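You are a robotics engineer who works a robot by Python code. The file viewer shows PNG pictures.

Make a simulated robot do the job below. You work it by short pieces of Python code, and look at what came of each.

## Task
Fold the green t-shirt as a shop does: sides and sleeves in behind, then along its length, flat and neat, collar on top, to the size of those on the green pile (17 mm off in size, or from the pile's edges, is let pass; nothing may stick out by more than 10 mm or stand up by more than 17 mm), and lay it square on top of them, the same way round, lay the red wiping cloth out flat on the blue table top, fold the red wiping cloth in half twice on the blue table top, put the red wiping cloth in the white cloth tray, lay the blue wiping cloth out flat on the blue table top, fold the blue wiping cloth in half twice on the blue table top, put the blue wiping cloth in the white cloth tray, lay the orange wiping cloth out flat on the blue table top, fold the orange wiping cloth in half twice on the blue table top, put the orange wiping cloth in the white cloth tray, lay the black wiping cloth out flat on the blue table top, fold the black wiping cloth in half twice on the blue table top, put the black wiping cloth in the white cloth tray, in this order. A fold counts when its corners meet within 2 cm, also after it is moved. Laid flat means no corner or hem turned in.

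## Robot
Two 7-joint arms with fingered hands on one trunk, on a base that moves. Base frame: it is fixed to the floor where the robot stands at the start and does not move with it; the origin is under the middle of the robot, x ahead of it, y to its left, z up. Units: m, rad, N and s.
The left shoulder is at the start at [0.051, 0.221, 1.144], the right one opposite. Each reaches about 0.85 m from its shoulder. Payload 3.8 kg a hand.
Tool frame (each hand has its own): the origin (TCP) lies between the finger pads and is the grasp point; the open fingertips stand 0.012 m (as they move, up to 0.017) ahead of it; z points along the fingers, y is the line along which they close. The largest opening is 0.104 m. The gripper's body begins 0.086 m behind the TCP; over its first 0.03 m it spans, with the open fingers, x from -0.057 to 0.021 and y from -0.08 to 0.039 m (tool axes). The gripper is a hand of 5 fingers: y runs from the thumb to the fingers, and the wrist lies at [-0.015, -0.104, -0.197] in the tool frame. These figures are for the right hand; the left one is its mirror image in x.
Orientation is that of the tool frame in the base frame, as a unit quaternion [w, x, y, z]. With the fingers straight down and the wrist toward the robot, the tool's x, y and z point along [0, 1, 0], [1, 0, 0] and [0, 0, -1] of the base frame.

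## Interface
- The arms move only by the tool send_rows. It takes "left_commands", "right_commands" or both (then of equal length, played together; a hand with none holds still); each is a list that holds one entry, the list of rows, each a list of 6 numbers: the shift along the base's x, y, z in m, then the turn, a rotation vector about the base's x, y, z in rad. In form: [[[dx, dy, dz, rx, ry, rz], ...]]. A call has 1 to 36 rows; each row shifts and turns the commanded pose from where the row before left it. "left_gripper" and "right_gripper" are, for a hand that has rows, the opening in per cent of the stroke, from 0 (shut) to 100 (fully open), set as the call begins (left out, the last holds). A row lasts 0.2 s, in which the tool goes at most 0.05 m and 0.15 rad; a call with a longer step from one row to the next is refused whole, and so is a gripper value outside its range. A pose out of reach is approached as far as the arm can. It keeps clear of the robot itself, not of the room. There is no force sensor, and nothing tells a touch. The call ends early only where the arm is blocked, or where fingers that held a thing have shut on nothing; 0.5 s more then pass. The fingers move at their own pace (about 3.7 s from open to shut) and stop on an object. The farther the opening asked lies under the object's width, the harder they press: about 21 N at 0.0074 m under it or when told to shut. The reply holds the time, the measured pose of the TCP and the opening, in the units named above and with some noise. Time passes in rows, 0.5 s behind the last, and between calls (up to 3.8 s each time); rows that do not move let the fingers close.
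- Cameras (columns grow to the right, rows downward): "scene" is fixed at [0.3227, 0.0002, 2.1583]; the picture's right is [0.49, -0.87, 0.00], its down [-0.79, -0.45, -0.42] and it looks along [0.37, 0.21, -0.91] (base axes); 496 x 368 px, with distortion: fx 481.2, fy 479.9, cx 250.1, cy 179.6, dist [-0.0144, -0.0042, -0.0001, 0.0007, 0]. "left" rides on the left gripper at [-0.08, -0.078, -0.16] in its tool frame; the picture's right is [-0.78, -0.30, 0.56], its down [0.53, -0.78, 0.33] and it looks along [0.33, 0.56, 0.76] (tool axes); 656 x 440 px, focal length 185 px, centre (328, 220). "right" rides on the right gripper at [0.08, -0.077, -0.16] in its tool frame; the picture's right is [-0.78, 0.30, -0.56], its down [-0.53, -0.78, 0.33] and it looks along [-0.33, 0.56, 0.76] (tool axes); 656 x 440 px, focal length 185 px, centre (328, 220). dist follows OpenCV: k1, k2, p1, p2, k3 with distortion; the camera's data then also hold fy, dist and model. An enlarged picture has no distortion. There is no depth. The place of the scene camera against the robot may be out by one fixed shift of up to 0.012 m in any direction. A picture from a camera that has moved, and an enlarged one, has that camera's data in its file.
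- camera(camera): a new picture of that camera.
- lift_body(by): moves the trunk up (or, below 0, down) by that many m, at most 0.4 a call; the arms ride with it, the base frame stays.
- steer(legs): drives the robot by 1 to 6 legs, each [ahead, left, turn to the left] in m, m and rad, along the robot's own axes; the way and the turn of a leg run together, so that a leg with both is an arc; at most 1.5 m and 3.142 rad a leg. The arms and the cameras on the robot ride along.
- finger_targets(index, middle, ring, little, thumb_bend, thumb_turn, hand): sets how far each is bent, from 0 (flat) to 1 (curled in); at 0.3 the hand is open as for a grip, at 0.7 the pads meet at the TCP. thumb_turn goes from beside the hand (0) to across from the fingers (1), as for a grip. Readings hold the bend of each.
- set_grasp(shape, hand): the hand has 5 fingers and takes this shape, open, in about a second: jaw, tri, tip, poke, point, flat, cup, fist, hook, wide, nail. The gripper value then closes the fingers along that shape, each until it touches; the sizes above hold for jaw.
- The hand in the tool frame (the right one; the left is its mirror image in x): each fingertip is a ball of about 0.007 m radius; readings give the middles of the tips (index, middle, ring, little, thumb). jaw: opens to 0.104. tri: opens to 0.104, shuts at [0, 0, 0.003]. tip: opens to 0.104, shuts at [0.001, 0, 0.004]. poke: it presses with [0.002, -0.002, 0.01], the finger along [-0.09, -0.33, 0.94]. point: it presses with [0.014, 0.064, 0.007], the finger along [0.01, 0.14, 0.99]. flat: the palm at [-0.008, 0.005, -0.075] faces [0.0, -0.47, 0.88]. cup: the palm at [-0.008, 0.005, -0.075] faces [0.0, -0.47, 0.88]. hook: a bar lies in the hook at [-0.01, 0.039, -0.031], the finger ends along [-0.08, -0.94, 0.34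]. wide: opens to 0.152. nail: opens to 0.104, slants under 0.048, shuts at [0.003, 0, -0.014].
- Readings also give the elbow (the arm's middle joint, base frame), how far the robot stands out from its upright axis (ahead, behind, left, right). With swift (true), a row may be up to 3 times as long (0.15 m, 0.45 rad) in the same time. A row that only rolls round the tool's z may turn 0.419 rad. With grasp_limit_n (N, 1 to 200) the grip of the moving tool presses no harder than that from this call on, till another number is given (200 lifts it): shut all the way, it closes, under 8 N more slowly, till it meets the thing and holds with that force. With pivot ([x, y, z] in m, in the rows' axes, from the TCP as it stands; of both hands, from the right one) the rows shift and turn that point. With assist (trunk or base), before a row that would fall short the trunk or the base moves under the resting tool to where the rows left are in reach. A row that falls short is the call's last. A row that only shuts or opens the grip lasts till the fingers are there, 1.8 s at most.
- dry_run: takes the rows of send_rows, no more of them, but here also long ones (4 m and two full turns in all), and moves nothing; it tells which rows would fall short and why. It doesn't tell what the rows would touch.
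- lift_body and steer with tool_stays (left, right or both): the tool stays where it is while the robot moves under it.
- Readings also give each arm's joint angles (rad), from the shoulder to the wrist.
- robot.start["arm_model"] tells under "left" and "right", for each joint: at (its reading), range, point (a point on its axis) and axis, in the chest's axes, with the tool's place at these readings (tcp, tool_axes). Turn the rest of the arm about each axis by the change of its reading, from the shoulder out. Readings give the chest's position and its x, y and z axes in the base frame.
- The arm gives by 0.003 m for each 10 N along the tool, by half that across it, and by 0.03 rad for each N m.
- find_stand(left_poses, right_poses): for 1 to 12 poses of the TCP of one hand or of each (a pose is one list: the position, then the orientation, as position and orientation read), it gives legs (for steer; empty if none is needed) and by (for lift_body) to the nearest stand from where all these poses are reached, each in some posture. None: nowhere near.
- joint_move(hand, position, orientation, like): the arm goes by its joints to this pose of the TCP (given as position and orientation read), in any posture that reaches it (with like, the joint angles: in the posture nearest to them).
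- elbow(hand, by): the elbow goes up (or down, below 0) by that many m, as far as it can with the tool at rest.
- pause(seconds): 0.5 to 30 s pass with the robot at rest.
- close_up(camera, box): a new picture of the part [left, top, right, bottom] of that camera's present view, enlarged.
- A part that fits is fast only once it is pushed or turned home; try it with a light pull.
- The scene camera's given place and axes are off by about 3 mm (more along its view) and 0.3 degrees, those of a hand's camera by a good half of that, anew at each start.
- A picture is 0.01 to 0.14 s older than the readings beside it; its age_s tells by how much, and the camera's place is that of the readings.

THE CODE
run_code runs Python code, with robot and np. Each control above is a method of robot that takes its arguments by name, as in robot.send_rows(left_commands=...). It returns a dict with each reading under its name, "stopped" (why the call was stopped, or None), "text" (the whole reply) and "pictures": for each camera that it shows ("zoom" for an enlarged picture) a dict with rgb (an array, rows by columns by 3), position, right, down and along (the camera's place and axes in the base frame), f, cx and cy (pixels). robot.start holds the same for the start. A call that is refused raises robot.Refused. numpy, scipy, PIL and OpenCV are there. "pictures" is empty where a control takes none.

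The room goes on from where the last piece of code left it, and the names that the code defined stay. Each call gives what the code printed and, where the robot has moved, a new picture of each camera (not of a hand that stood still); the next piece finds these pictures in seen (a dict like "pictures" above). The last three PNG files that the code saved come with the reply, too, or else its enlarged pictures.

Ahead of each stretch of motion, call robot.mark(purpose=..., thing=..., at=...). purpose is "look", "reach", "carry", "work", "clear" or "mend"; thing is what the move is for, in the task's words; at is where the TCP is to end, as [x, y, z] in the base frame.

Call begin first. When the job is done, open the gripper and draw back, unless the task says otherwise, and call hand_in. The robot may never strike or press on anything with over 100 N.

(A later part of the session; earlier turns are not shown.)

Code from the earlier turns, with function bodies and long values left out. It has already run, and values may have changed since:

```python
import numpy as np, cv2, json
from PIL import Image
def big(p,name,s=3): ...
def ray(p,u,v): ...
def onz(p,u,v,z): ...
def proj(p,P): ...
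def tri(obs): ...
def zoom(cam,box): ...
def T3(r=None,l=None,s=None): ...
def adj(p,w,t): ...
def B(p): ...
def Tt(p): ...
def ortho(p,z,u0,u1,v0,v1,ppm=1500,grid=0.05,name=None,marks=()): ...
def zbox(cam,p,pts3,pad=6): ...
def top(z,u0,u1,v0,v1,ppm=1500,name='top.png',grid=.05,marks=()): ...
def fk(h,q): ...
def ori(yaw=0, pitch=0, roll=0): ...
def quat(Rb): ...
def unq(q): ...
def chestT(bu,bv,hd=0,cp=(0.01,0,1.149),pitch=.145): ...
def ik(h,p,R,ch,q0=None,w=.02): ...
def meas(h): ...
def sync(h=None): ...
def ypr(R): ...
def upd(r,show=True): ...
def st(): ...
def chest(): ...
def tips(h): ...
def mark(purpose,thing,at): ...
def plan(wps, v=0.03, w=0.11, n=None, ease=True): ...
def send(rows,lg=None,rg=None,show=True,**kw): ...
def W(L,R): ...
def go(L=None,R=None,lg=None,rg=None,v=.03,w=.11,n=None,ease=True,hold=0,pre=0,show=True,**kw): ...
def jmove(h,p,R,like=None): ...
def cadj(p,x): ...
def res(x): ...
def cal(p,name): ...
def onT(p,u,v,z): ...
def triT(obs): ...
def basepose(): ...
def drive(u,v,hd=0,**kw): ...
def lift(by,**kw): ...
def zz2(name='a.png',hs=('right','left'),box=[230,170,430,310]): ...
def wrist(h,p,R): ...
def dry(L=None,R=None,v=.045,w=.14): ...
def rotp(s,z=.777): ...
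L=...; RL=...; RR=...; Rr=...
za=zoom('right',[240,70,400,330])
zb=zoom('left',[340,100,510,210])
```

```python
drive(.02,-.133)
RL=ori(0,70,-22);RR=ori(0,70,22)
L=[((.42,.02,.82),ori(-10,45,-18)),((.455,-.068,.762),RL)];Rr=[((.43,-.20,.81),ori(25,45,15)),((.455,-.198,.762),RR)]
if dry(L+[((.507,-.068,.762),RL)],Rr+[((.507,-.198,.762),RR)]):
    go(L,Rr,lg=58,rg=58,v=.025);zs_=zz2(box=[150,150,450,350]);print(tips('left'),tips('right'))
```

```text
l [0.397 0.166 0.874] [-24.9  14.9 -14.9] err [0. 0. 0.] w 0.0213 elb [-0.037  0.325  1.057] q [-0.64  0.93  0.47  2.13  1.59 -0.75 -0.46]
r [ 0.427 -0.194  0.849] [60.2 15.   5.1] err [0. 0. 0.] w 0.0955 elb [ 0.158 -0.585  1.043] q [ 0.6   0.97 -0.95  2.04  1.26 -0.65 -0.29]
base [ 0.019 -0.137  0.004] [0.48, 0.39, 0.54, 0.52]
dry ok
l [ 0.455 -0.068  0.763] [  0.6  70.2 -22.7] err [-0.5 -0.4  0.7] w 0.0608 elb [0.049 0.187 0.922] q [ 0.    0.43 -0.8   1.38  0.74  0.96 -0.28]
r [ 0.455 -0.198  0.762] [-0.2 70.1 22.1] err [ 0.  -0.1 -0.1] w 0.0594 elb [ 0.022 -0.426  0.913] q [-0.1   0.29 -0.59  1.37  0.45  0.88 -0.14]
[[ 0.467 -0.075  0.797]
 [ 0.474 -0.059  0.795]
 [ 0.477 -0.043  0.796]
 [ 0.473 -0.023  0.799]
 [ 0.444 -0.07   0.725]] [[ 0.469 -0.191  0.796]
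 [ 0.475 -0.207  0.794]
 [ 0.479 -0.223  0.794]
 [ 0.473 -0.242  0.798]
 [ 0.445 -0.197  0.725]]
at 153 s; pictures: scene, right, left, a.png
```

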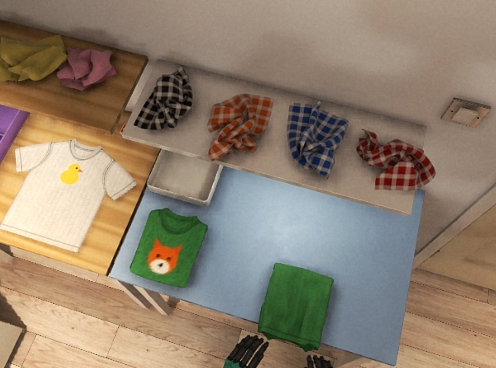

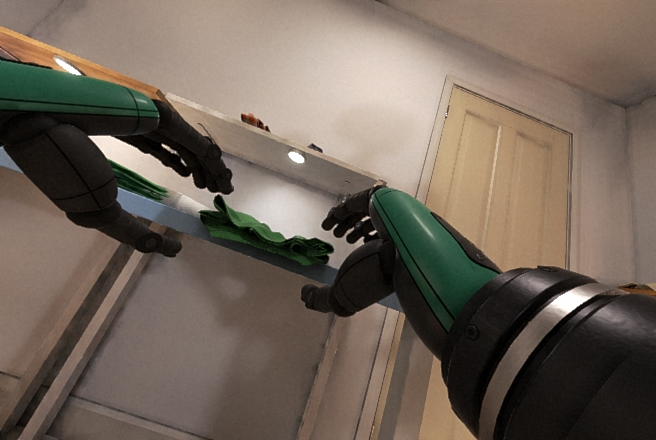

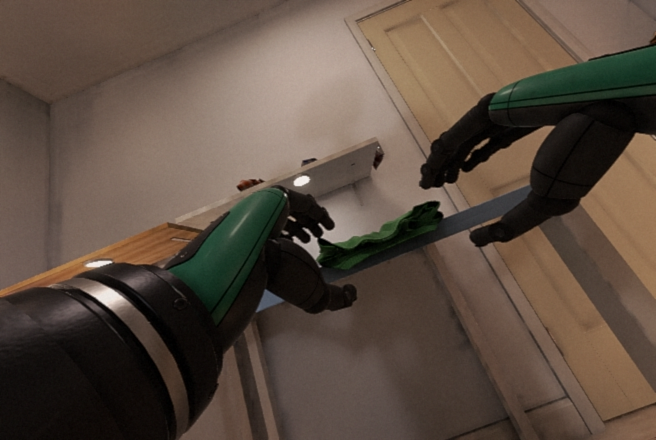

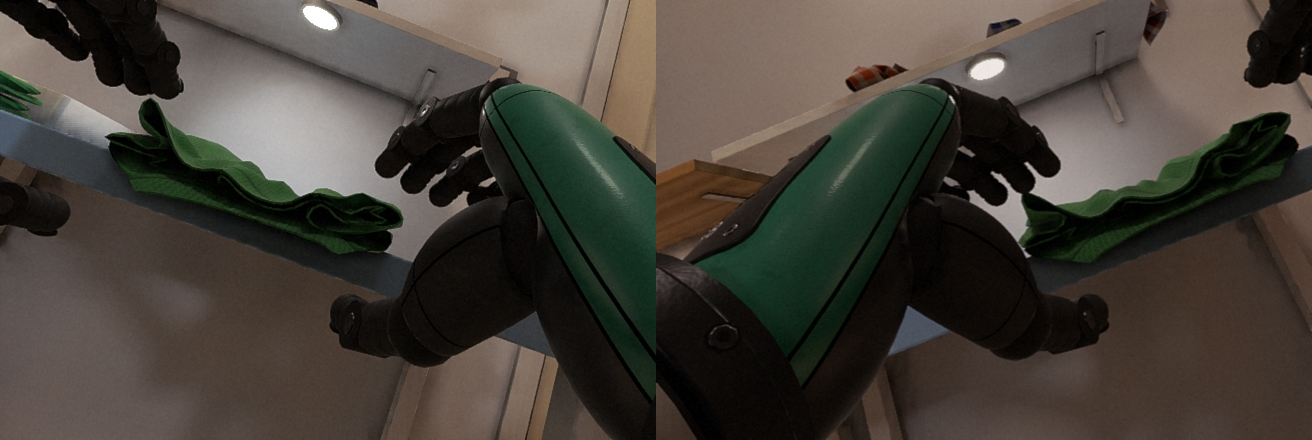

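```python
for n,a,b in(('hemL',(150,98),(369,194)),('shL',(106,135),(366,241)),('hemR',(402,215),(634,117)),('shR',(391,238),(642,140)),('neckL',(135,190),(429,263)),('neckR',(330,254),(597,182))):
    print(n,triT([(zs_[0],*a),(zs_[1],*b)]))
```

```text
hemL (array([ 0.481, -0.059,  0.786]), [array([ 1.4, -3.6]), array([1.5, 3.5])])
shL (array([ 0.48 , -0.049,  0.761]), [array([ 3. , -6.9]), array([3. , 6.7])])
hemR (array([ 0.488, -0.21 ,  0.776]), [array([-0.4,  0.9]), array([-0.5, -1. ])])
shR (array([ 0.49 , -0.209,  0.762]), [array([-0.1,  0.2]), array([-0.1, -0.2])])
neckL (array([ 0.48 , -0.076,  0.74 ]), [array([ 2.6, -5.2]), array([2.3, 5.2])])
neckR (array([ 0.498, -0.18 ,  0.746]), [array([ 2.2, -6.9]), array([3.9, 6.2])])
at 153 s; pictures: none, as the robot has not moved
```

```python
top(.796,.42,.56,-.28,0.02,3600,'b.png',grid=.02,marks=list(tips('left')[:4])+list(tips('right')[:4]))
```

```text
at 153 s; pictures: b.png
```

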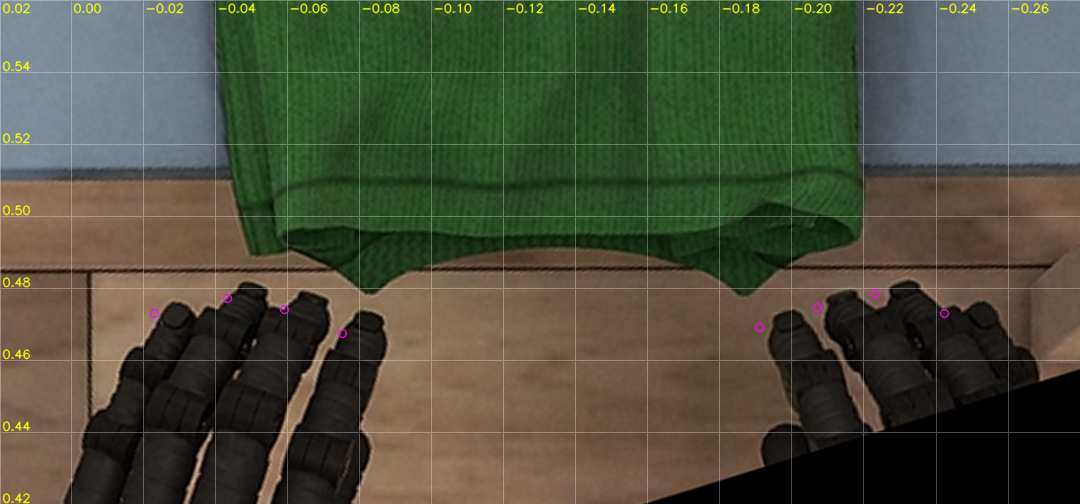

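```python
mark('reach','green t-shirt',(.508,-.192,.767))
go(L=[((.508,-.063,.767),None)],R=[((.509,-.192,.766),None)],v=.014,show=False)
go(L=[((.508,-.063,.771),None)],R=[((.509,-.192,.771),None)],lg=0,rg=0,n=10,ease=False,hold=3)
print(tips('left'),tips('right'));zs_=zz2(box=[150,150,450,350])
```

```text
l [ 0.508 -0.063  0.772] [ -0.1  70.3 -22. ] err [-0.3 -0.4  0.7] w 0.0 elb [0.082 0.179 0.921] q [ 0.12  0.4  -0.78  1.29  0.74  0.9  -0.22]
r [ 0.508 -0.192  0.771] [-0.  70.1 22. ] err [-0.7 -0.1  0. ] w 0.0 elb [ 0.061 -0.413  0.909] q [ 0.03  0.24 -0.58  1.28  0.46  0.82 -0.11]
[[ 0.512 -0.072  0.777]
 [ 0.52  -0.056  0.774]
 [ 0.517 -0.037  0.767]
 [ 0.513 -0.019  0.771]
 [ 0.508 -0.066  0.76 ]] [[ 0.512 -0.185  0.774]
 [ 0.518 -0.2    0.774]
 [ 0.518 -0.218  0.767]
 [ 0.514 -0.236  0.771]
 [ 0.508 -0.19   0.759]]
at 159 s; pictures: scene, right, left, a.png
```

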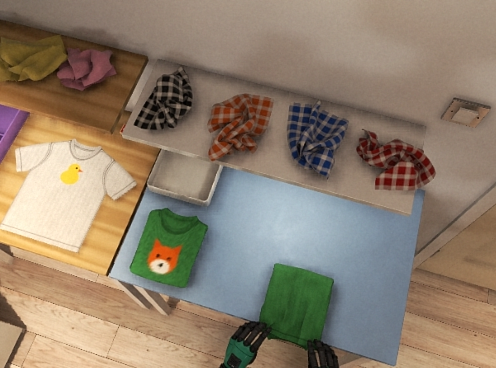

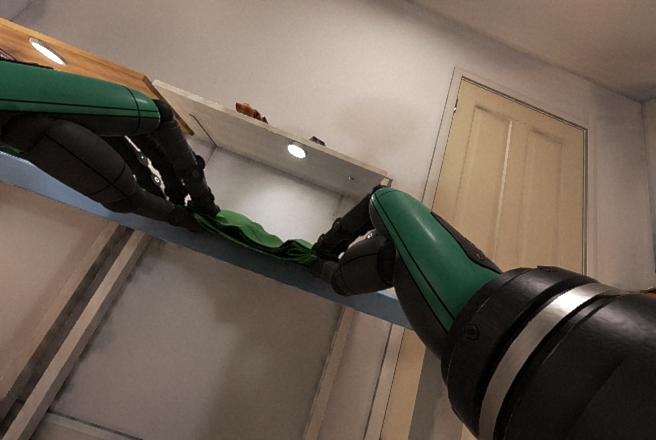

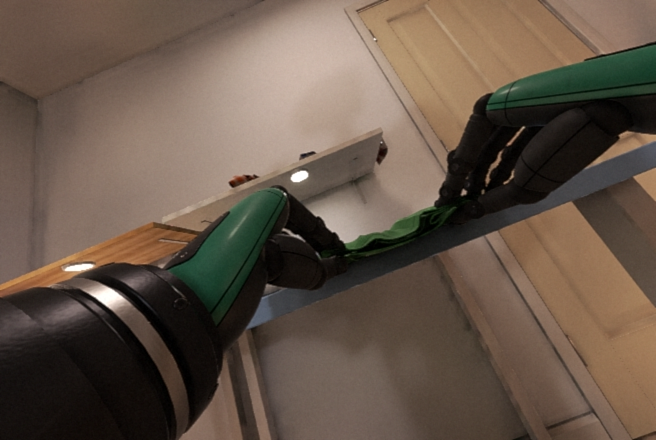

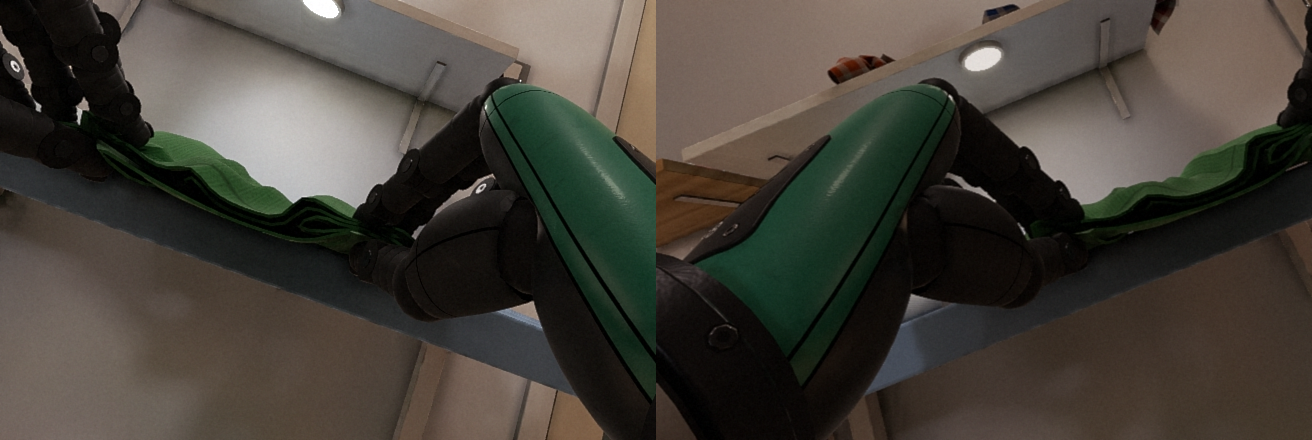

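```python
L=[((.51,-.063,.83),ori(0,56,-22)),((.515,-.0625,.92),ori(0,35,-22)),((.515,-.062,.985),ori(0,20,-22)),((.495,-.062,1.025),ori(0,14,-22))]
Rr=[((.511,-.192,.83),ori(0,56,22)),((.516,-.1925,.92),ori(0,35,22)),((.516,-.193,.985),ori(0,20,22)),((.496,-.193,1.025),ori(0,14,22))]
mark('carry','green t-shirt',(.735,.21,.83))
if dry(L,Rr):
    go(L,Rr,v=.02);zs_=zz2(box=[100,150,550,440])
```

```text
dry ok
l [ 0.494 -0.063  1.025] [  0.1  13.9 -22.2] err [-0.6 -0.8  0.4] w 0.0 elb [0.161 0.148 0.932] q [ 0.38  0.25 -0.29  2.32  0.3  -1.53  0.62]
r [ 0.495 -0.193  1.025] [-0.1 14.2 22. ] err [-1.1 -0.4  0. ] w 0.0 elb [ 0.167 -0.418  0.933] q [ 0.4   0.24 -0.36  2.31  0.25 -1.52  0.67]
at 165 s; pictures: scene, right, left, a.png
```

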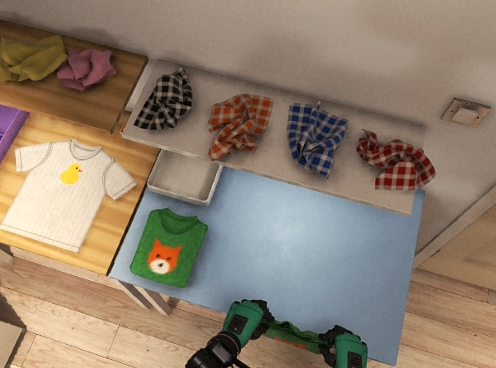

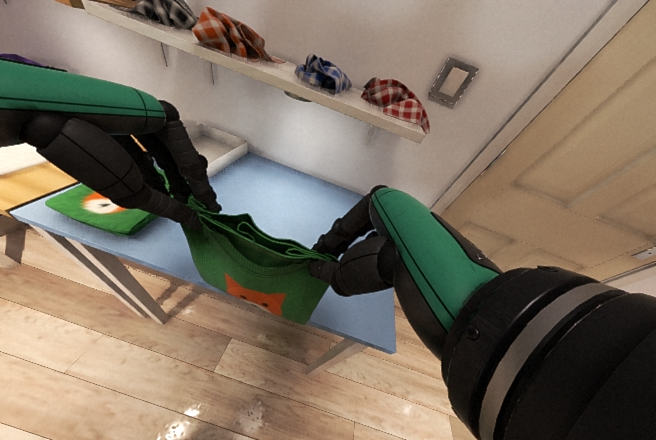

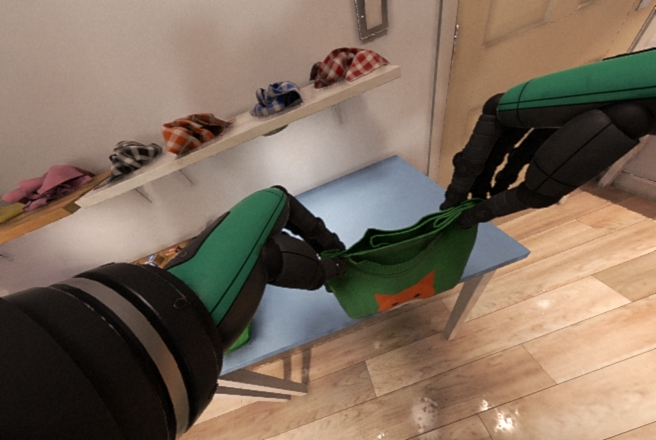

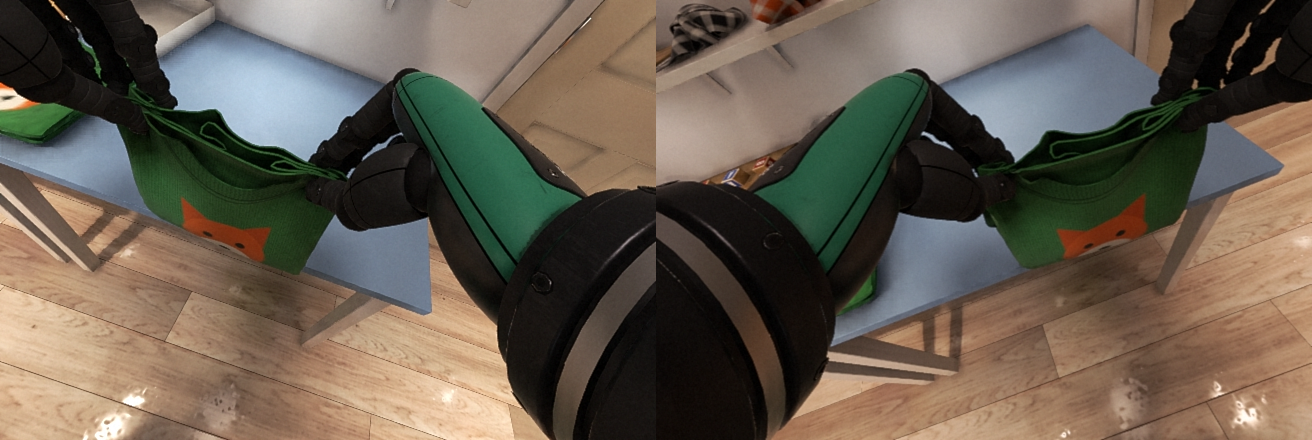

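```python
drive(.10,.272,0.0)
zs_=zz2(box=[100,100,550,440])
top(1.025,.45,.70,.12,.44,3000,'b.png',grid=.02,marks=list(tips('left'))+list(tips('right')))
print(tips('left'),tips('right'))
```

```text
l [0.578 0.331 1.025] [ -0.8  13.9 -22. ] err [0. 0. 0.] w 0.0 elb [0.248 0.548 0.932] q [ 0.38  0.25 -0.29  2.32  0.3  -1.52  0.62]
r [0.577 0.199 1.025] [-1.1 14.1 22.1] err [0. 0. 0.] w 0.0 elb [ 0.246 -0.018  0.934] q [ 0.4   0.24 -0.36  2.31  0.25 -1.52  0.67]
base [ 0.102  0.263 -0.019] [0.52, 0.38, 0.36, 0.34]
[[0.583 0.322 1.025]
 [0.585 0.339 1.019]
 [0.58  0.357 1.015]
 [0.581 0.375 1.021]
 [0.567 0.33  1.019]] [[0.58  0.206 1.024]
 [0.582 0.191 1.019]
 [0.578 0.173 1.014]
 [0.579 0.155 1.02 ]
 [0.565 0.201 1.018]]
at 172 s; pictures: scene, right, left, a.png, b.png
```

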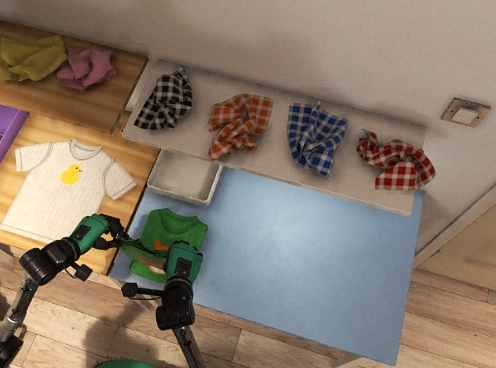

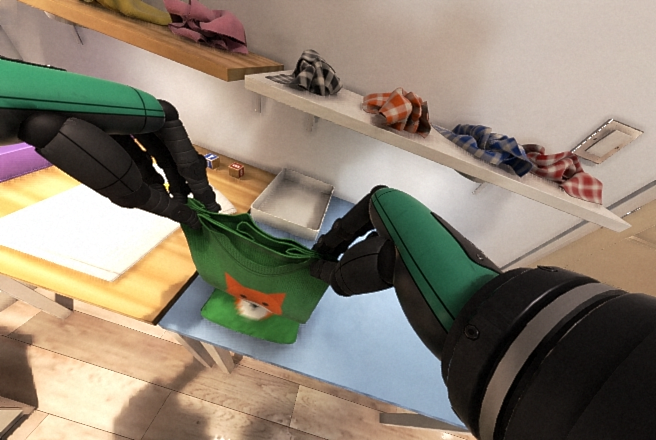

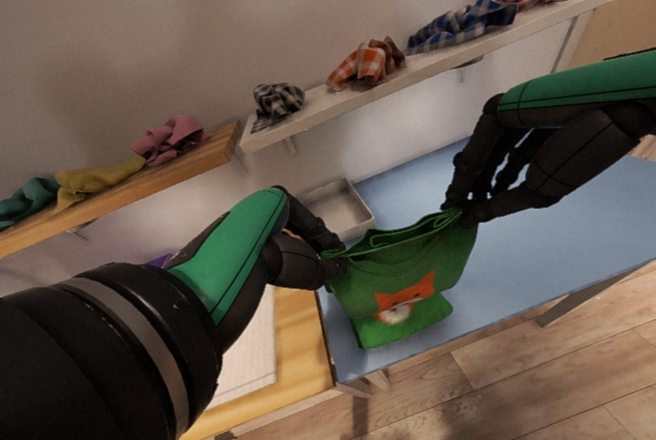

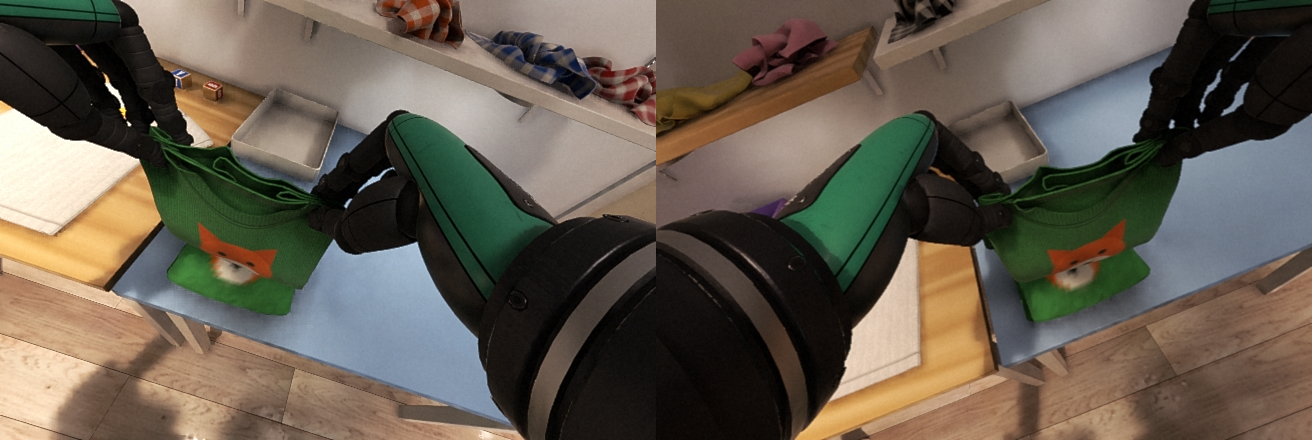

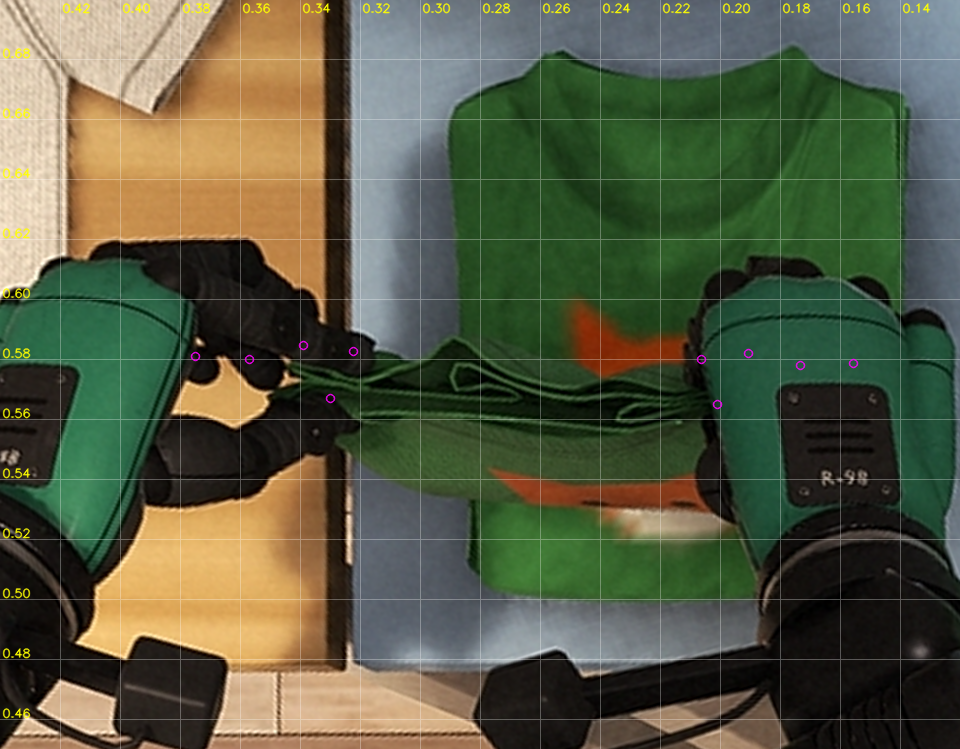

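```python
def both(u,z,pt,vl=.341,vr=.209,ro=22,du=0): return ((u+du,vl,z),ori(0,pt,-ro)),((u-du,vr,z),ori(0,pt,ro))
P=[both(.552,1.015,11),both(.556,.99,9)]
mark('carry','green t-shirt',(.728,.209,.825))
if dry([p[0] for p in P],[p[1] for p in P]):
    go([p[0] for p in P],[p[1] for p in P],v=.01,hold=1,show=False)
    P=[both(.60,.972,3),both(.66,.93,-6),both(.70,.875,-13),both(.718,.845,-18)]
    if dry([p[0] for p in P],[p[1] for p in P]):
        go([p[0] for p in P],[p[1] for p in P],v=.015)
    zs_=zz2(box=[50,150,600,440]);top(.812,.5,.82,.14,.44,2500,'b.png')
```

```text
dry ok
dry ok
l [0.719 0.343 0.845] [ -0.1 -17.7 -22. ] err [ 0.5  1.8 -0.5] w 0.0 elb [0.36  0.526 1.007] q [ 0.86  0.2  -0.46  1.12  0.63 -1.32  0.51]
r [0.719 0.211 0.845] [  0.  -18.   22.1] err [ 0.7  2.5 -0.5] w 0.0 elb [0.365 0.012 1.02 ] q [ 0.92  0.15 -0.57  1.04  0.67 -1.28  0.56]
at 179 s; pictures: scene, right, left, a.png, b.png
```

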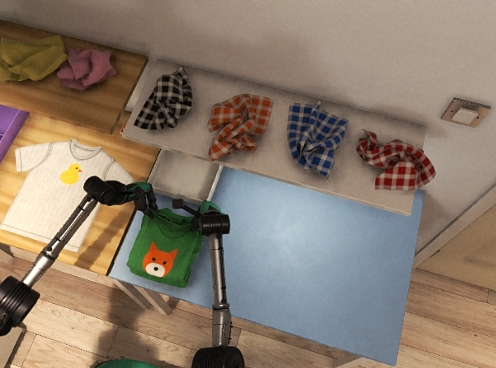

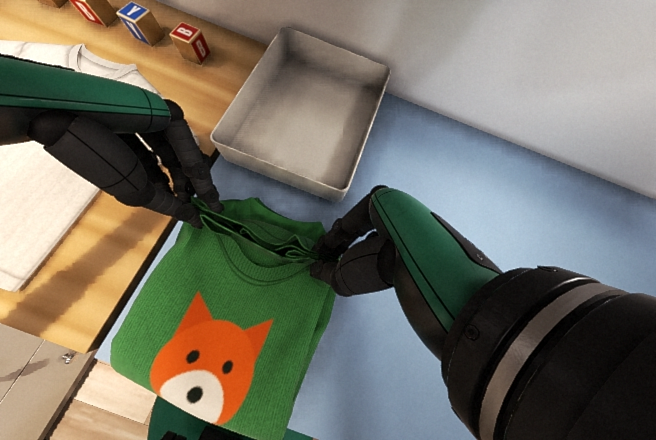

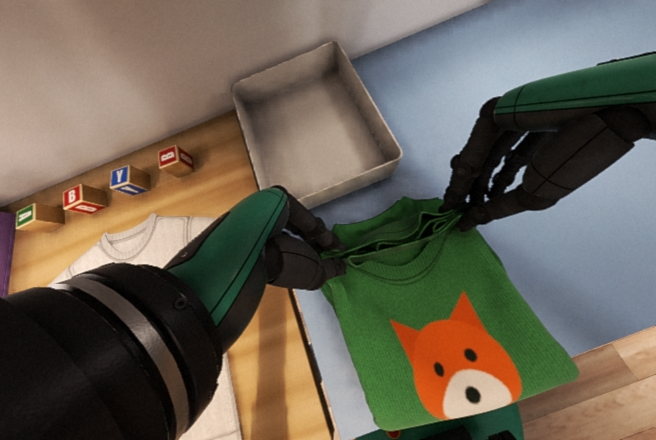

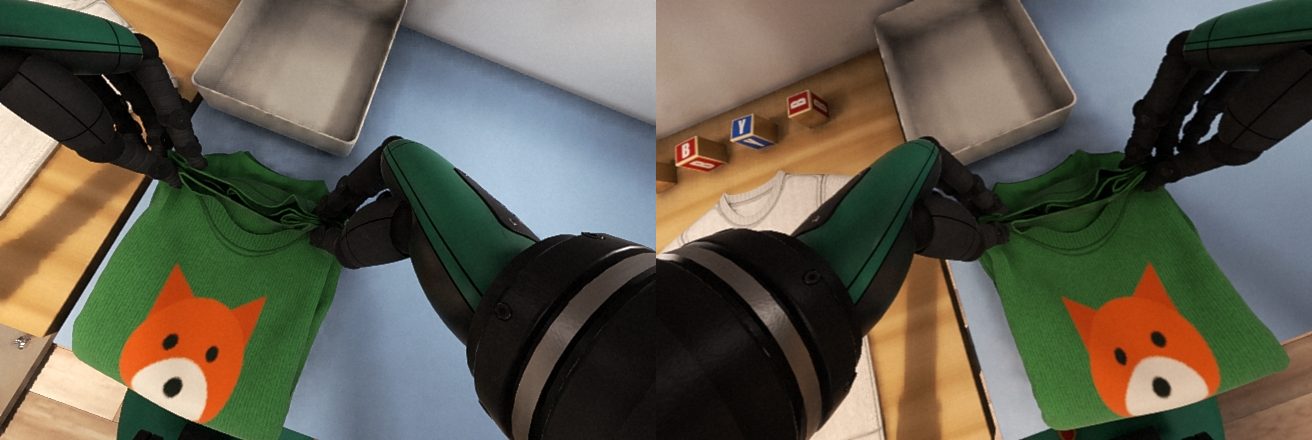

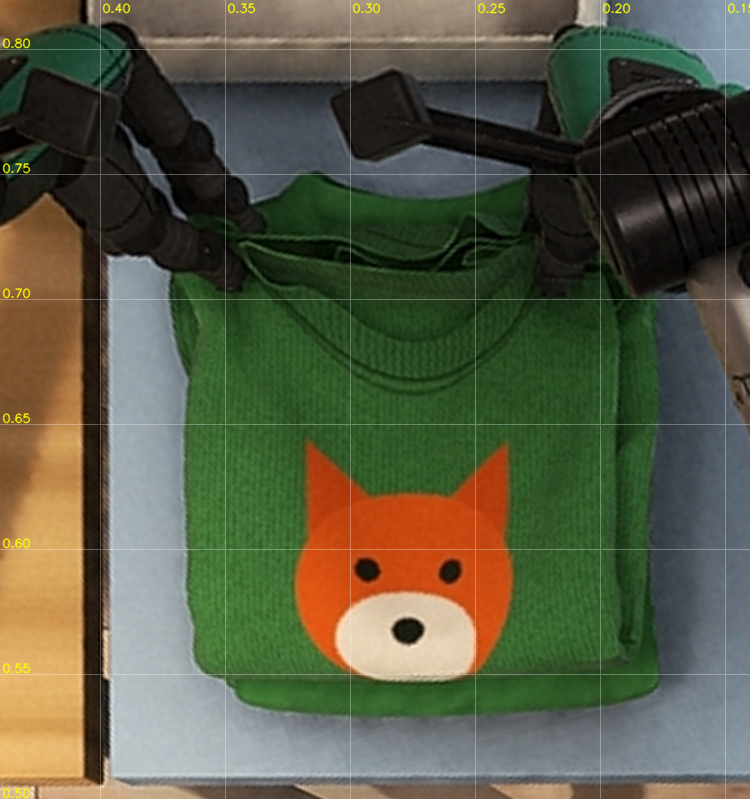

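```python
st()
zs_=zz2(box=[50,150,600,440]);zt=top(.812,.5,.82,.14,.44,2500,'b.png')
def scn(u,v,z): return proj(zt,B((u,v,z)))
for n,a,b,c in(('nose',(173,386),(1162-656,387),(.568,.277)),('eyeL',(171,338),(1120-656,355),(.592,.293)),('eyeR',(211,353),(1158-656,339),(.591,.26)),('earL',(178,263),(1061-656,294),(.644,.318)),('earR',(267,294),(1149-656,263),(.643,.237))):
    print(n,triT([(zs_[0],*a),(zs_[1],*b)]),triT([(zs_[0],*a),(zs_[1],*b),(zt,*scn(*c,.812))])[0])
```

```text
l [0.719 0.343 0.845] [ -0.1 -17.7 -22. ] err [ 0.5  1.8 -0.5] w 0.0 elb [0.36  0.526 1.007] q [ 0.86  0.2  -0.46  1.12  0.63 -1.32  0.51]
r [0.719 0.211 0.845] [  0.  -18.   22.1] err [ 0.7  2.5 -0.5] w 0.0 elb [0.365 0.012 1.02 ] q [ 0.92  0.15 -0.57  1.04  0.67 -1.28  0.56]
nose (array([0.564, 0.271, 0.832]), [array([-1. ,  1.7]), array([-1. , -1.8])]) [0.564 0.271 0.832]
eyeL (array([0.59 , 0.289, 0.83 ]), [array([-1.1,  1.6]), array([-0.9, -1.8])]) [0.589 0.289 0.828]
eyeR (array([0.589, 0.256, 0.827]), [array([-0.5,  1. ]), array([-0.6, -1. ])]) [0.588 0.256 0.826]
earL (array([0.641, 0.312, 0.828]), [array([ 0.5, -0.7]), array([0.3, 0.7])]) [0.641 0.313 0.828]
earR (array([0.64 , 0.234, 0.826]), [array([-0.8,  1.8]), array([-1.1, -1.8])]) [0.64  0.234 0.826]
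at 184 s; pictures: a.png, b.png
```

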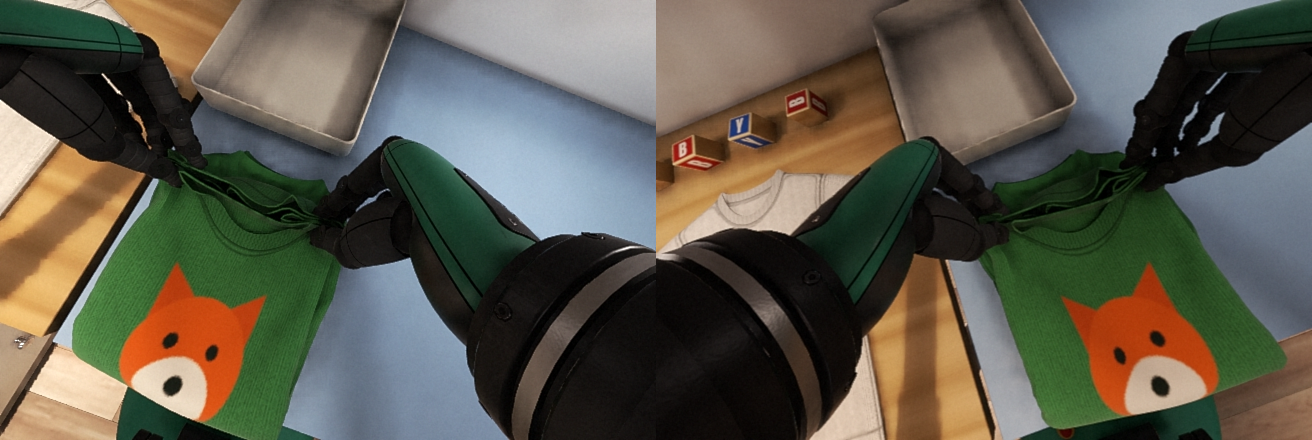

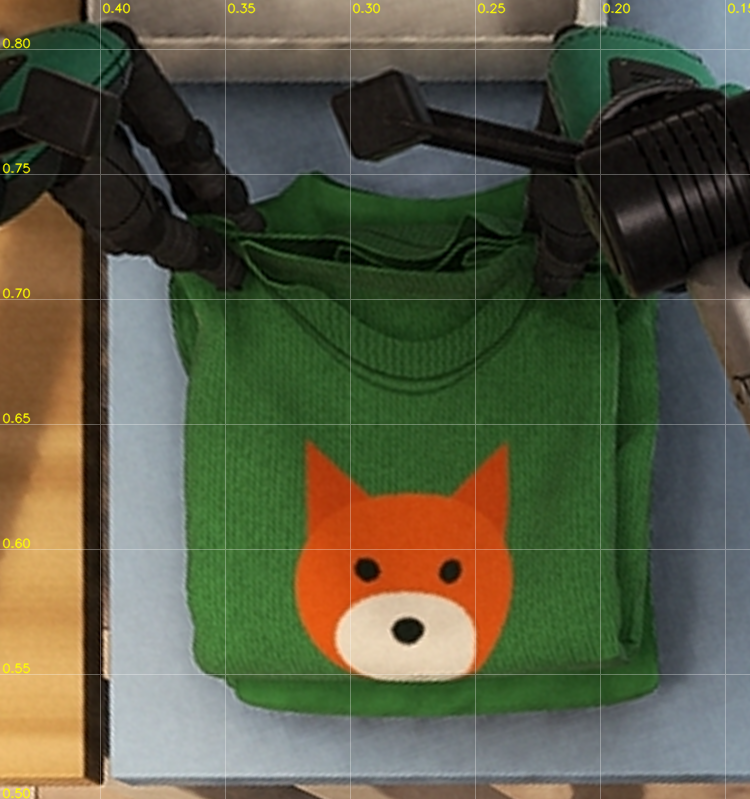

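```python
def bothgo(P,**kw):
    L=[p[0] for p in P];Rr=[p[1] for p in P]
    if not dry(L,Rr): raise RuntimeError('dry')
    go(L,Rr,**kw)
mark('mend','green t-shirt',(.73,.209,.828))
bothgo([both(.68,.895,-12),both(.60,.975,-3),both(.545,1.015,2),both(.522,1.02,3)],v=.022,hold=2,show=False)
bothgo([both(.526,.995,3),both(.57,.958,0),both(.63,.905,-8),both(.68,.858,-16),both(.703,.838,-20),both(.727,.829,-22)],v=.015)
zs_=zz2(box=[50,150,600,440]);zt=top(.815,.5,.82,.14,.44,2500,'b.png')
```

```text
dry ok
dry ok
l [0.728 0.342 0.829] [ -0.2 -21.7 -21.9] err [ 0.9  1.3 -0.3] w 0.0 elb [0.377 0.509 1.027] q [ 0.95  0.14 -0.46  0.91  0.65 -1.3   0.45]
r [0.727 0.211 0.828] [  0.  -21.8  21.9] err [-0.4  2.2 -0.9] w 0.0 elb [0.381 0.026 1.042] q [ 1.02  0.11 -0.62  0.82  0.74 -1.24  0.51]
at 193 s; pictures: scene, right, left, a.png, b.png
```

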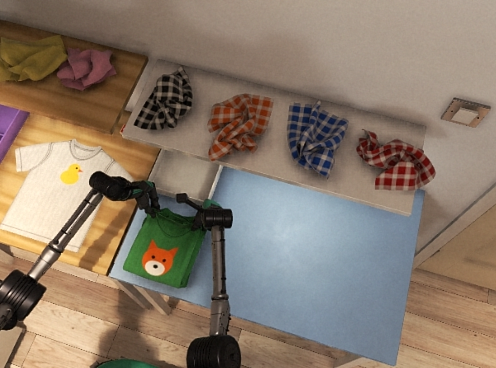

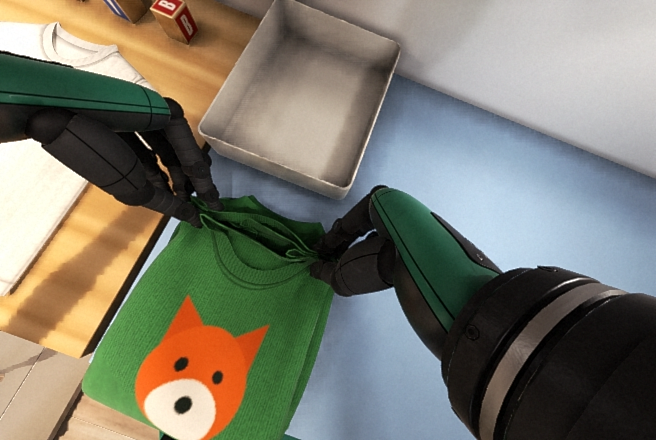

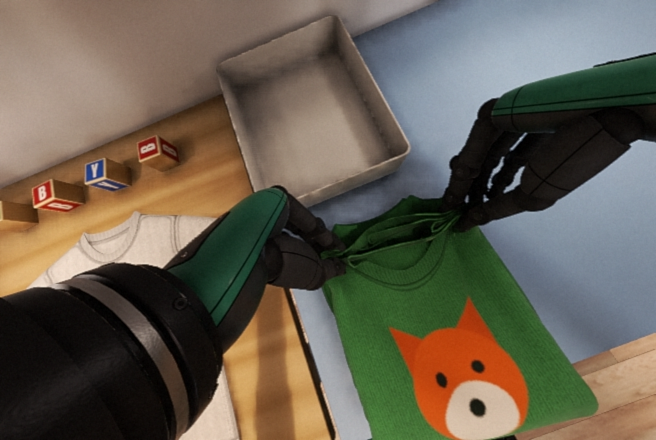

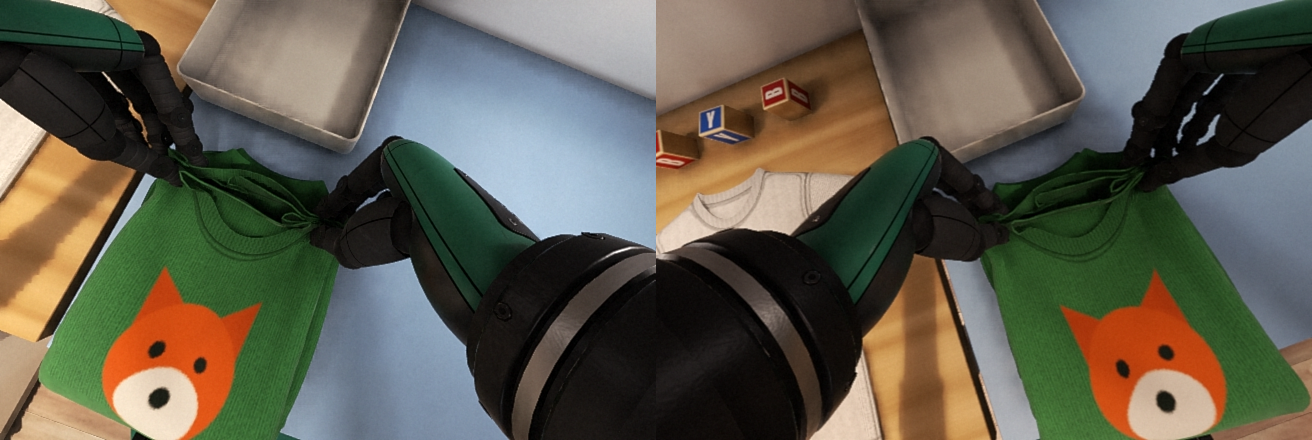

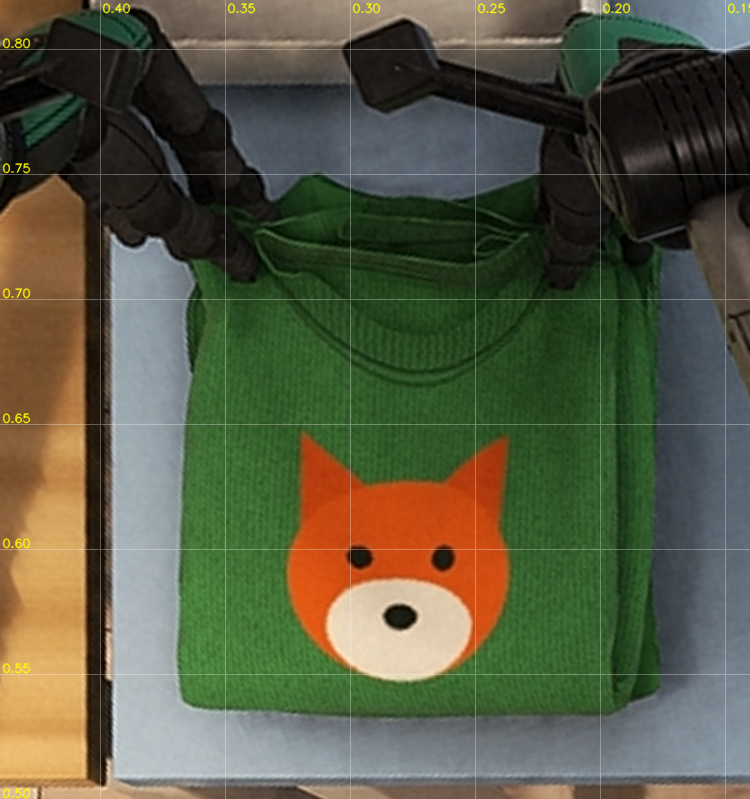

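```python
st()
mark('carry','green t-shirt',(.738,.208,.823))
bothgo([both(.738,.823,-23,.340,.208)],v=.005,show=False)
mark('clear','green t-shirt',(.70,.14,.90))
P=[both(.748,.824,-21,.340,.208),both(.762,.830,-13,.341,.207)]
bothgo(P,lg=22,rg=22,v=.008,pre=3,show=False)
bothgo([both(.762,.86,-3,.352,.196),both(.70,.90,10,.42,.13)],v=.03)
zs_=zz2(box=[50,100,600,440]);zt=top(.818,.5,.82,.14,.44,2500,'b.png')
```

```text
l [0.728 0.342 0.829] [ -0.2 -21.7 -21.9] err [ 0.9  1.3 -0.3] w 0.0 elb [0.377 0.509 1.027] q [ 0.95  0.14 -0.46  0.91  0.65 -1.3   0.45]
r [0.727 0.211 0.828] [  0.  -21.8  21.9] err [-0.4  2.2 -0.9] w 0.0 elb [0.381 0.026 1.042] q [ 1.02  0.11 -0.62  0.82  0.74 -1.24  0.51]
dry ok
dry ok
dry ok
l [0.7   0.422 0.9  ] [ -0.1  10.1 -21.8] err [ 0.2  2.  -0.2] w 0.0224 elb [0.267 0.615 0.967] q [ 0.48  0.5  -0.32  1.72  0.61 -1.02  0.48]
r [0.701 0.131 0.899] [-0.2 10.1 22.1] err [ 1.2  1.1 -1.1] w 0.0227 elb [ 0.277 -0.098  0.985] q [ 0.6   0.55 -0.52  1.69  0.61 -0.96  0.64]
at 200 s; pictures: scene, right, left, a.png, b.png
```

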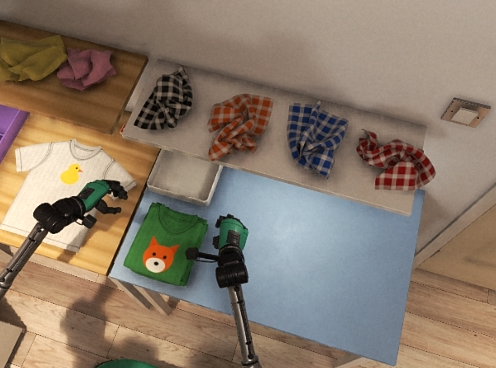

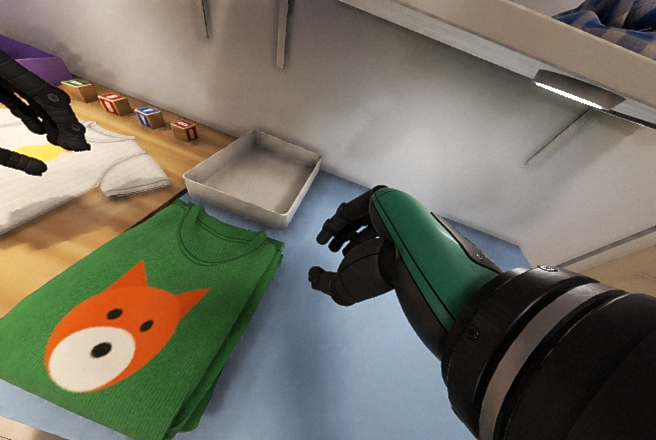

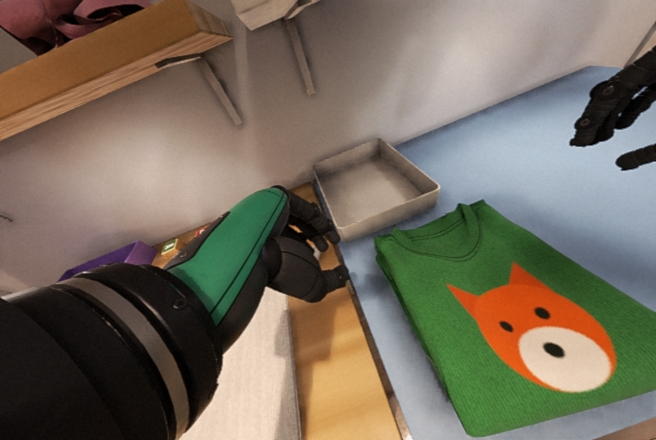

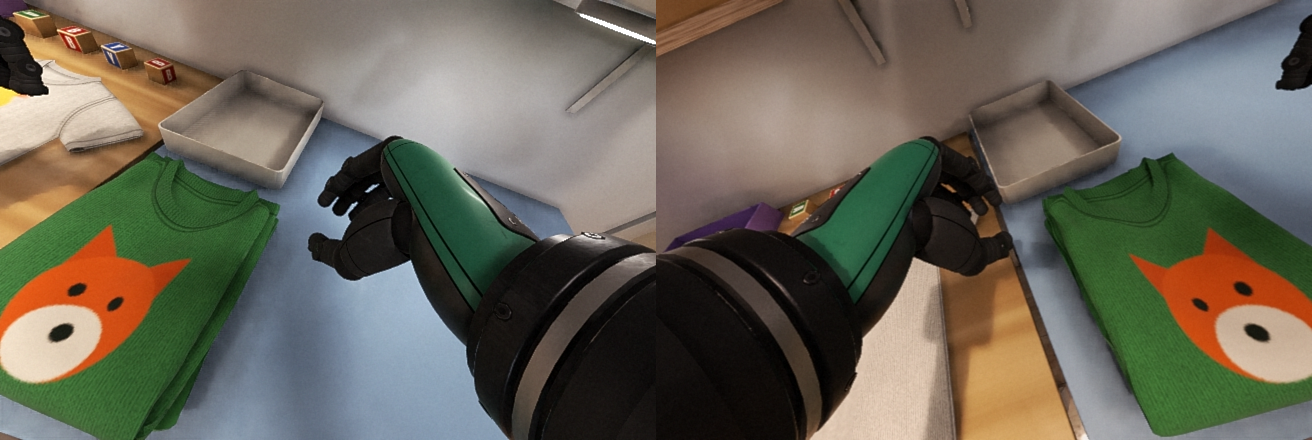

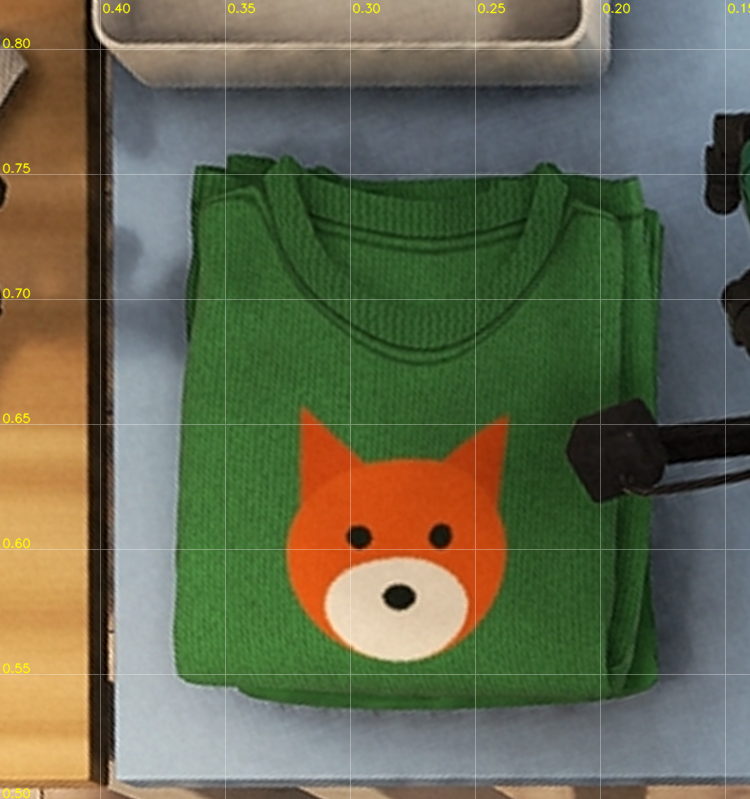

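```python
za=zoom('right',[150,180,310,290]);zb=zoom('left',[360,180,520,290]);zc=zoom('right',[0,240,300,440]);zd=zoom('left',[380,250,656,440])
Image.fromarray(np.vstack([np.hstack([za['rgb'],zb['rgb']]),np.hstack([zc['rgb'],zd['rgb']])])).save('a.png')
```

```text
at 200 s; pictures: a.png
```

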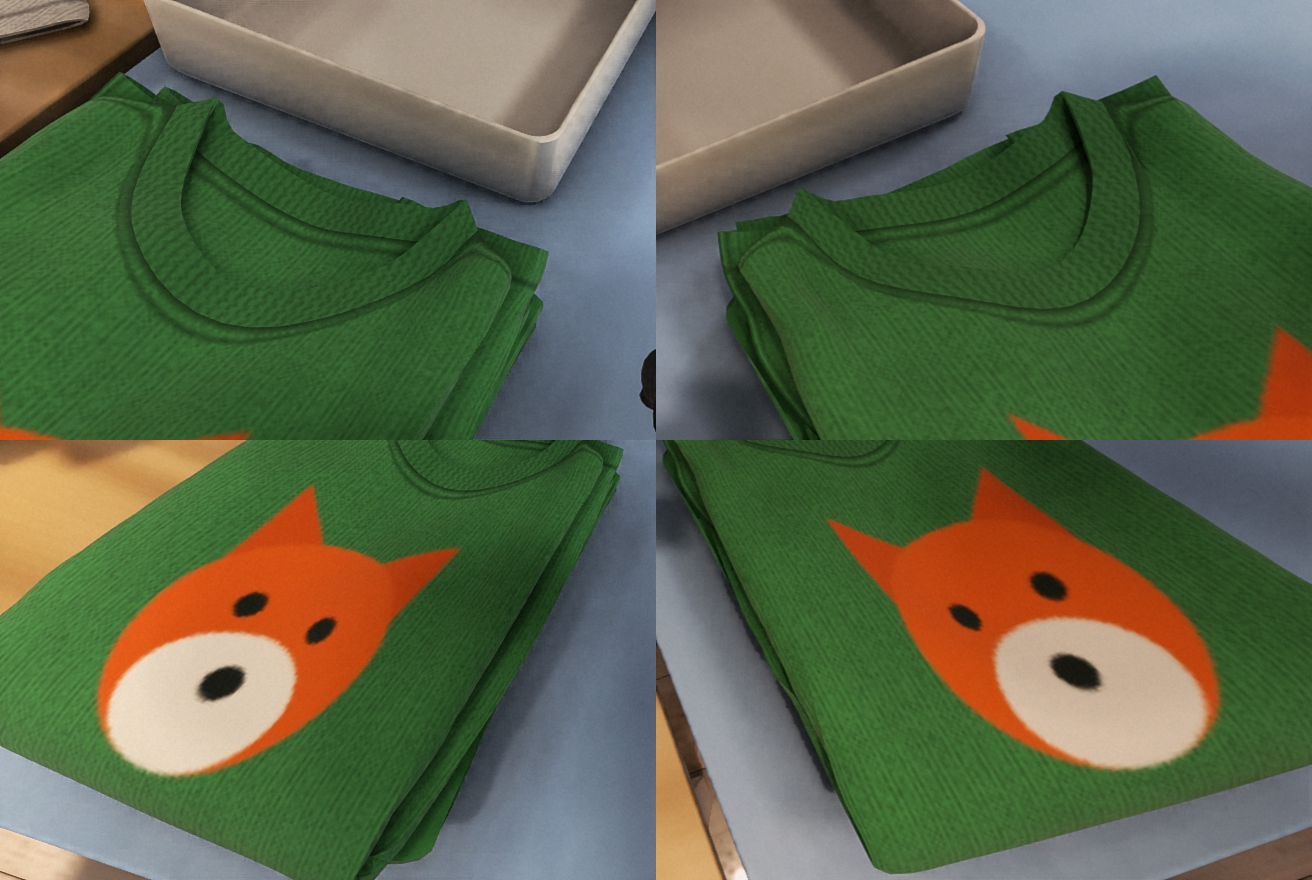

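```python
for n,a,b in(('hemL',(121,72),(718,232)),('flapL',(164,87),(737,221)),('neckL',(217,98),(803,189)),('neckR',(465,199),(1063,91)),('hemR',(549,252),(1156,75)),('shR',(510,266),(1173,99)),('shL',(95,100),(741,262)),('neckfront',(245,333),(1070,322))):
    print(n,triT([(za,*a),(zb,b[0]-656,b[1])]))
for n,a,b in(('nose',(222,683),(1076,672)),('eyeL',(250,604),(965,617)),('eyeR',(320,630),(1048,586)),('earL',(315,484),(826,519)),('earR',(460,548),(982,467))):
    print(n,triT([(zc,a[0],a[1]-440),(zd,b[0]-656,b[1]-440)]))
print('tray',triT([(za,541,138),(zb,982-656,22)]))
for n,a,b in(('FL',(160,125),(1004-656,188)),('FR',(282,177),(1122-656,137)),('BL',(244,69),(969-656,113)),('BR',(324,102),(1050-656,80))): print(n,triT([(zs_[0],*a),(zs_[1],*b)]))
```

```text
hemL (array([0.754, 0.36 , 0.82 ]), [array([ 0.6, -1.1]), array([0.5, 1.2])])
flapL (array([0.76 , 0.349, 0.812]), [array([ 1. , -1.8]), array([0.9, 1.8])])
neckL (array([0.757, 0.323, 0.822]), [array([ 0.1, -0.1]), array([0.1, 0.2])])
neckR (array([0.753, 0.221, 0.825]), [array([-0.3,  0.7]), array([-0.3, -0.6])])
hemR (array([0.749, 0.185, 0.817]), [array([-0.4,  1. ]), array([-0.5, -0.9])])
shR (array([0.734, 0.194, 0.823]), [array([-0.6,  1.4]), array([-0.8, -1.4])])
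shL (array([0.739, 0.358, 0.819]), [array([ 0.3, -0.4]), array([0.2, 0.5])])
neckfront (array([0.686, 0.266, 0.798]), [array([-3.9,  6.1]), array([-3.9, -6.1])])
nose (array([0.579, 0.276, 0.829]), [array([-2.1,  2.1]), array([-2.1, -2.2])])
eyeL (array([0.604, 0.293, 0.826]), [array([-0.9,  1. ]), array([-0.8, -1.1])])
eyeR (array([0.604, 0.26 , 0.83 ]), [array([-1. ,  1.2]), array([-1.1, -1.2])])
earL (array([0.656, 0.315, 0.827]), [array([-0.7,  0.9]), array([-0.6, -1. ])])
earR (array([0.653, 0.235, 0.823]), [array([-0.4,  0.6]), array([-0.5, -0.6])])
tray (array([0.806, 0.212, 0.814]), [array([ 1.4, -3.5]), array([1.6, 3.5])])
FL (array([0.806, 0.398, 0.808]), [array([-0.3,  0.7]), array([-0.3, -0.7])])
FR (array([0.809, 0.206, 0.805]), [array([ 1. , -2.5]), array([1.2, 2.4])])
BL (array([1.051, 0.403, 0.807]), [array([-0.1,  0.3]), array([-0.1, -0.3])])
BR (array([1.043, 0.209, 0.81 ]), [array([-0.1,  0.2]), array([-0.1, -0.2])])
at 200 s; pictures: none, as the robot has not moved
```

```python
def scz(box): return cal(zoom('scene',box),'scene')
zred=scz([345,118,447,200]);zblu=scz([268,95,370,185]);zor=scz([190,85,292,168]);zbk=scz([115,58,217,138])
ims=[cv2.resize(z['rgb'],None,fx=1.3,fy=1.3,interpolation=cv2.INTER_CUBIC) for z in(zred,zblu,zor,zbk)]
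Image.fromarray(np.vstack([np.hstack(ims[:2]),np.hstack(ims[2:])])).save('a.png');print(ims[0].shape)
```

```text
(480, 645, 3)
at 200 s; pictures: a.png
```

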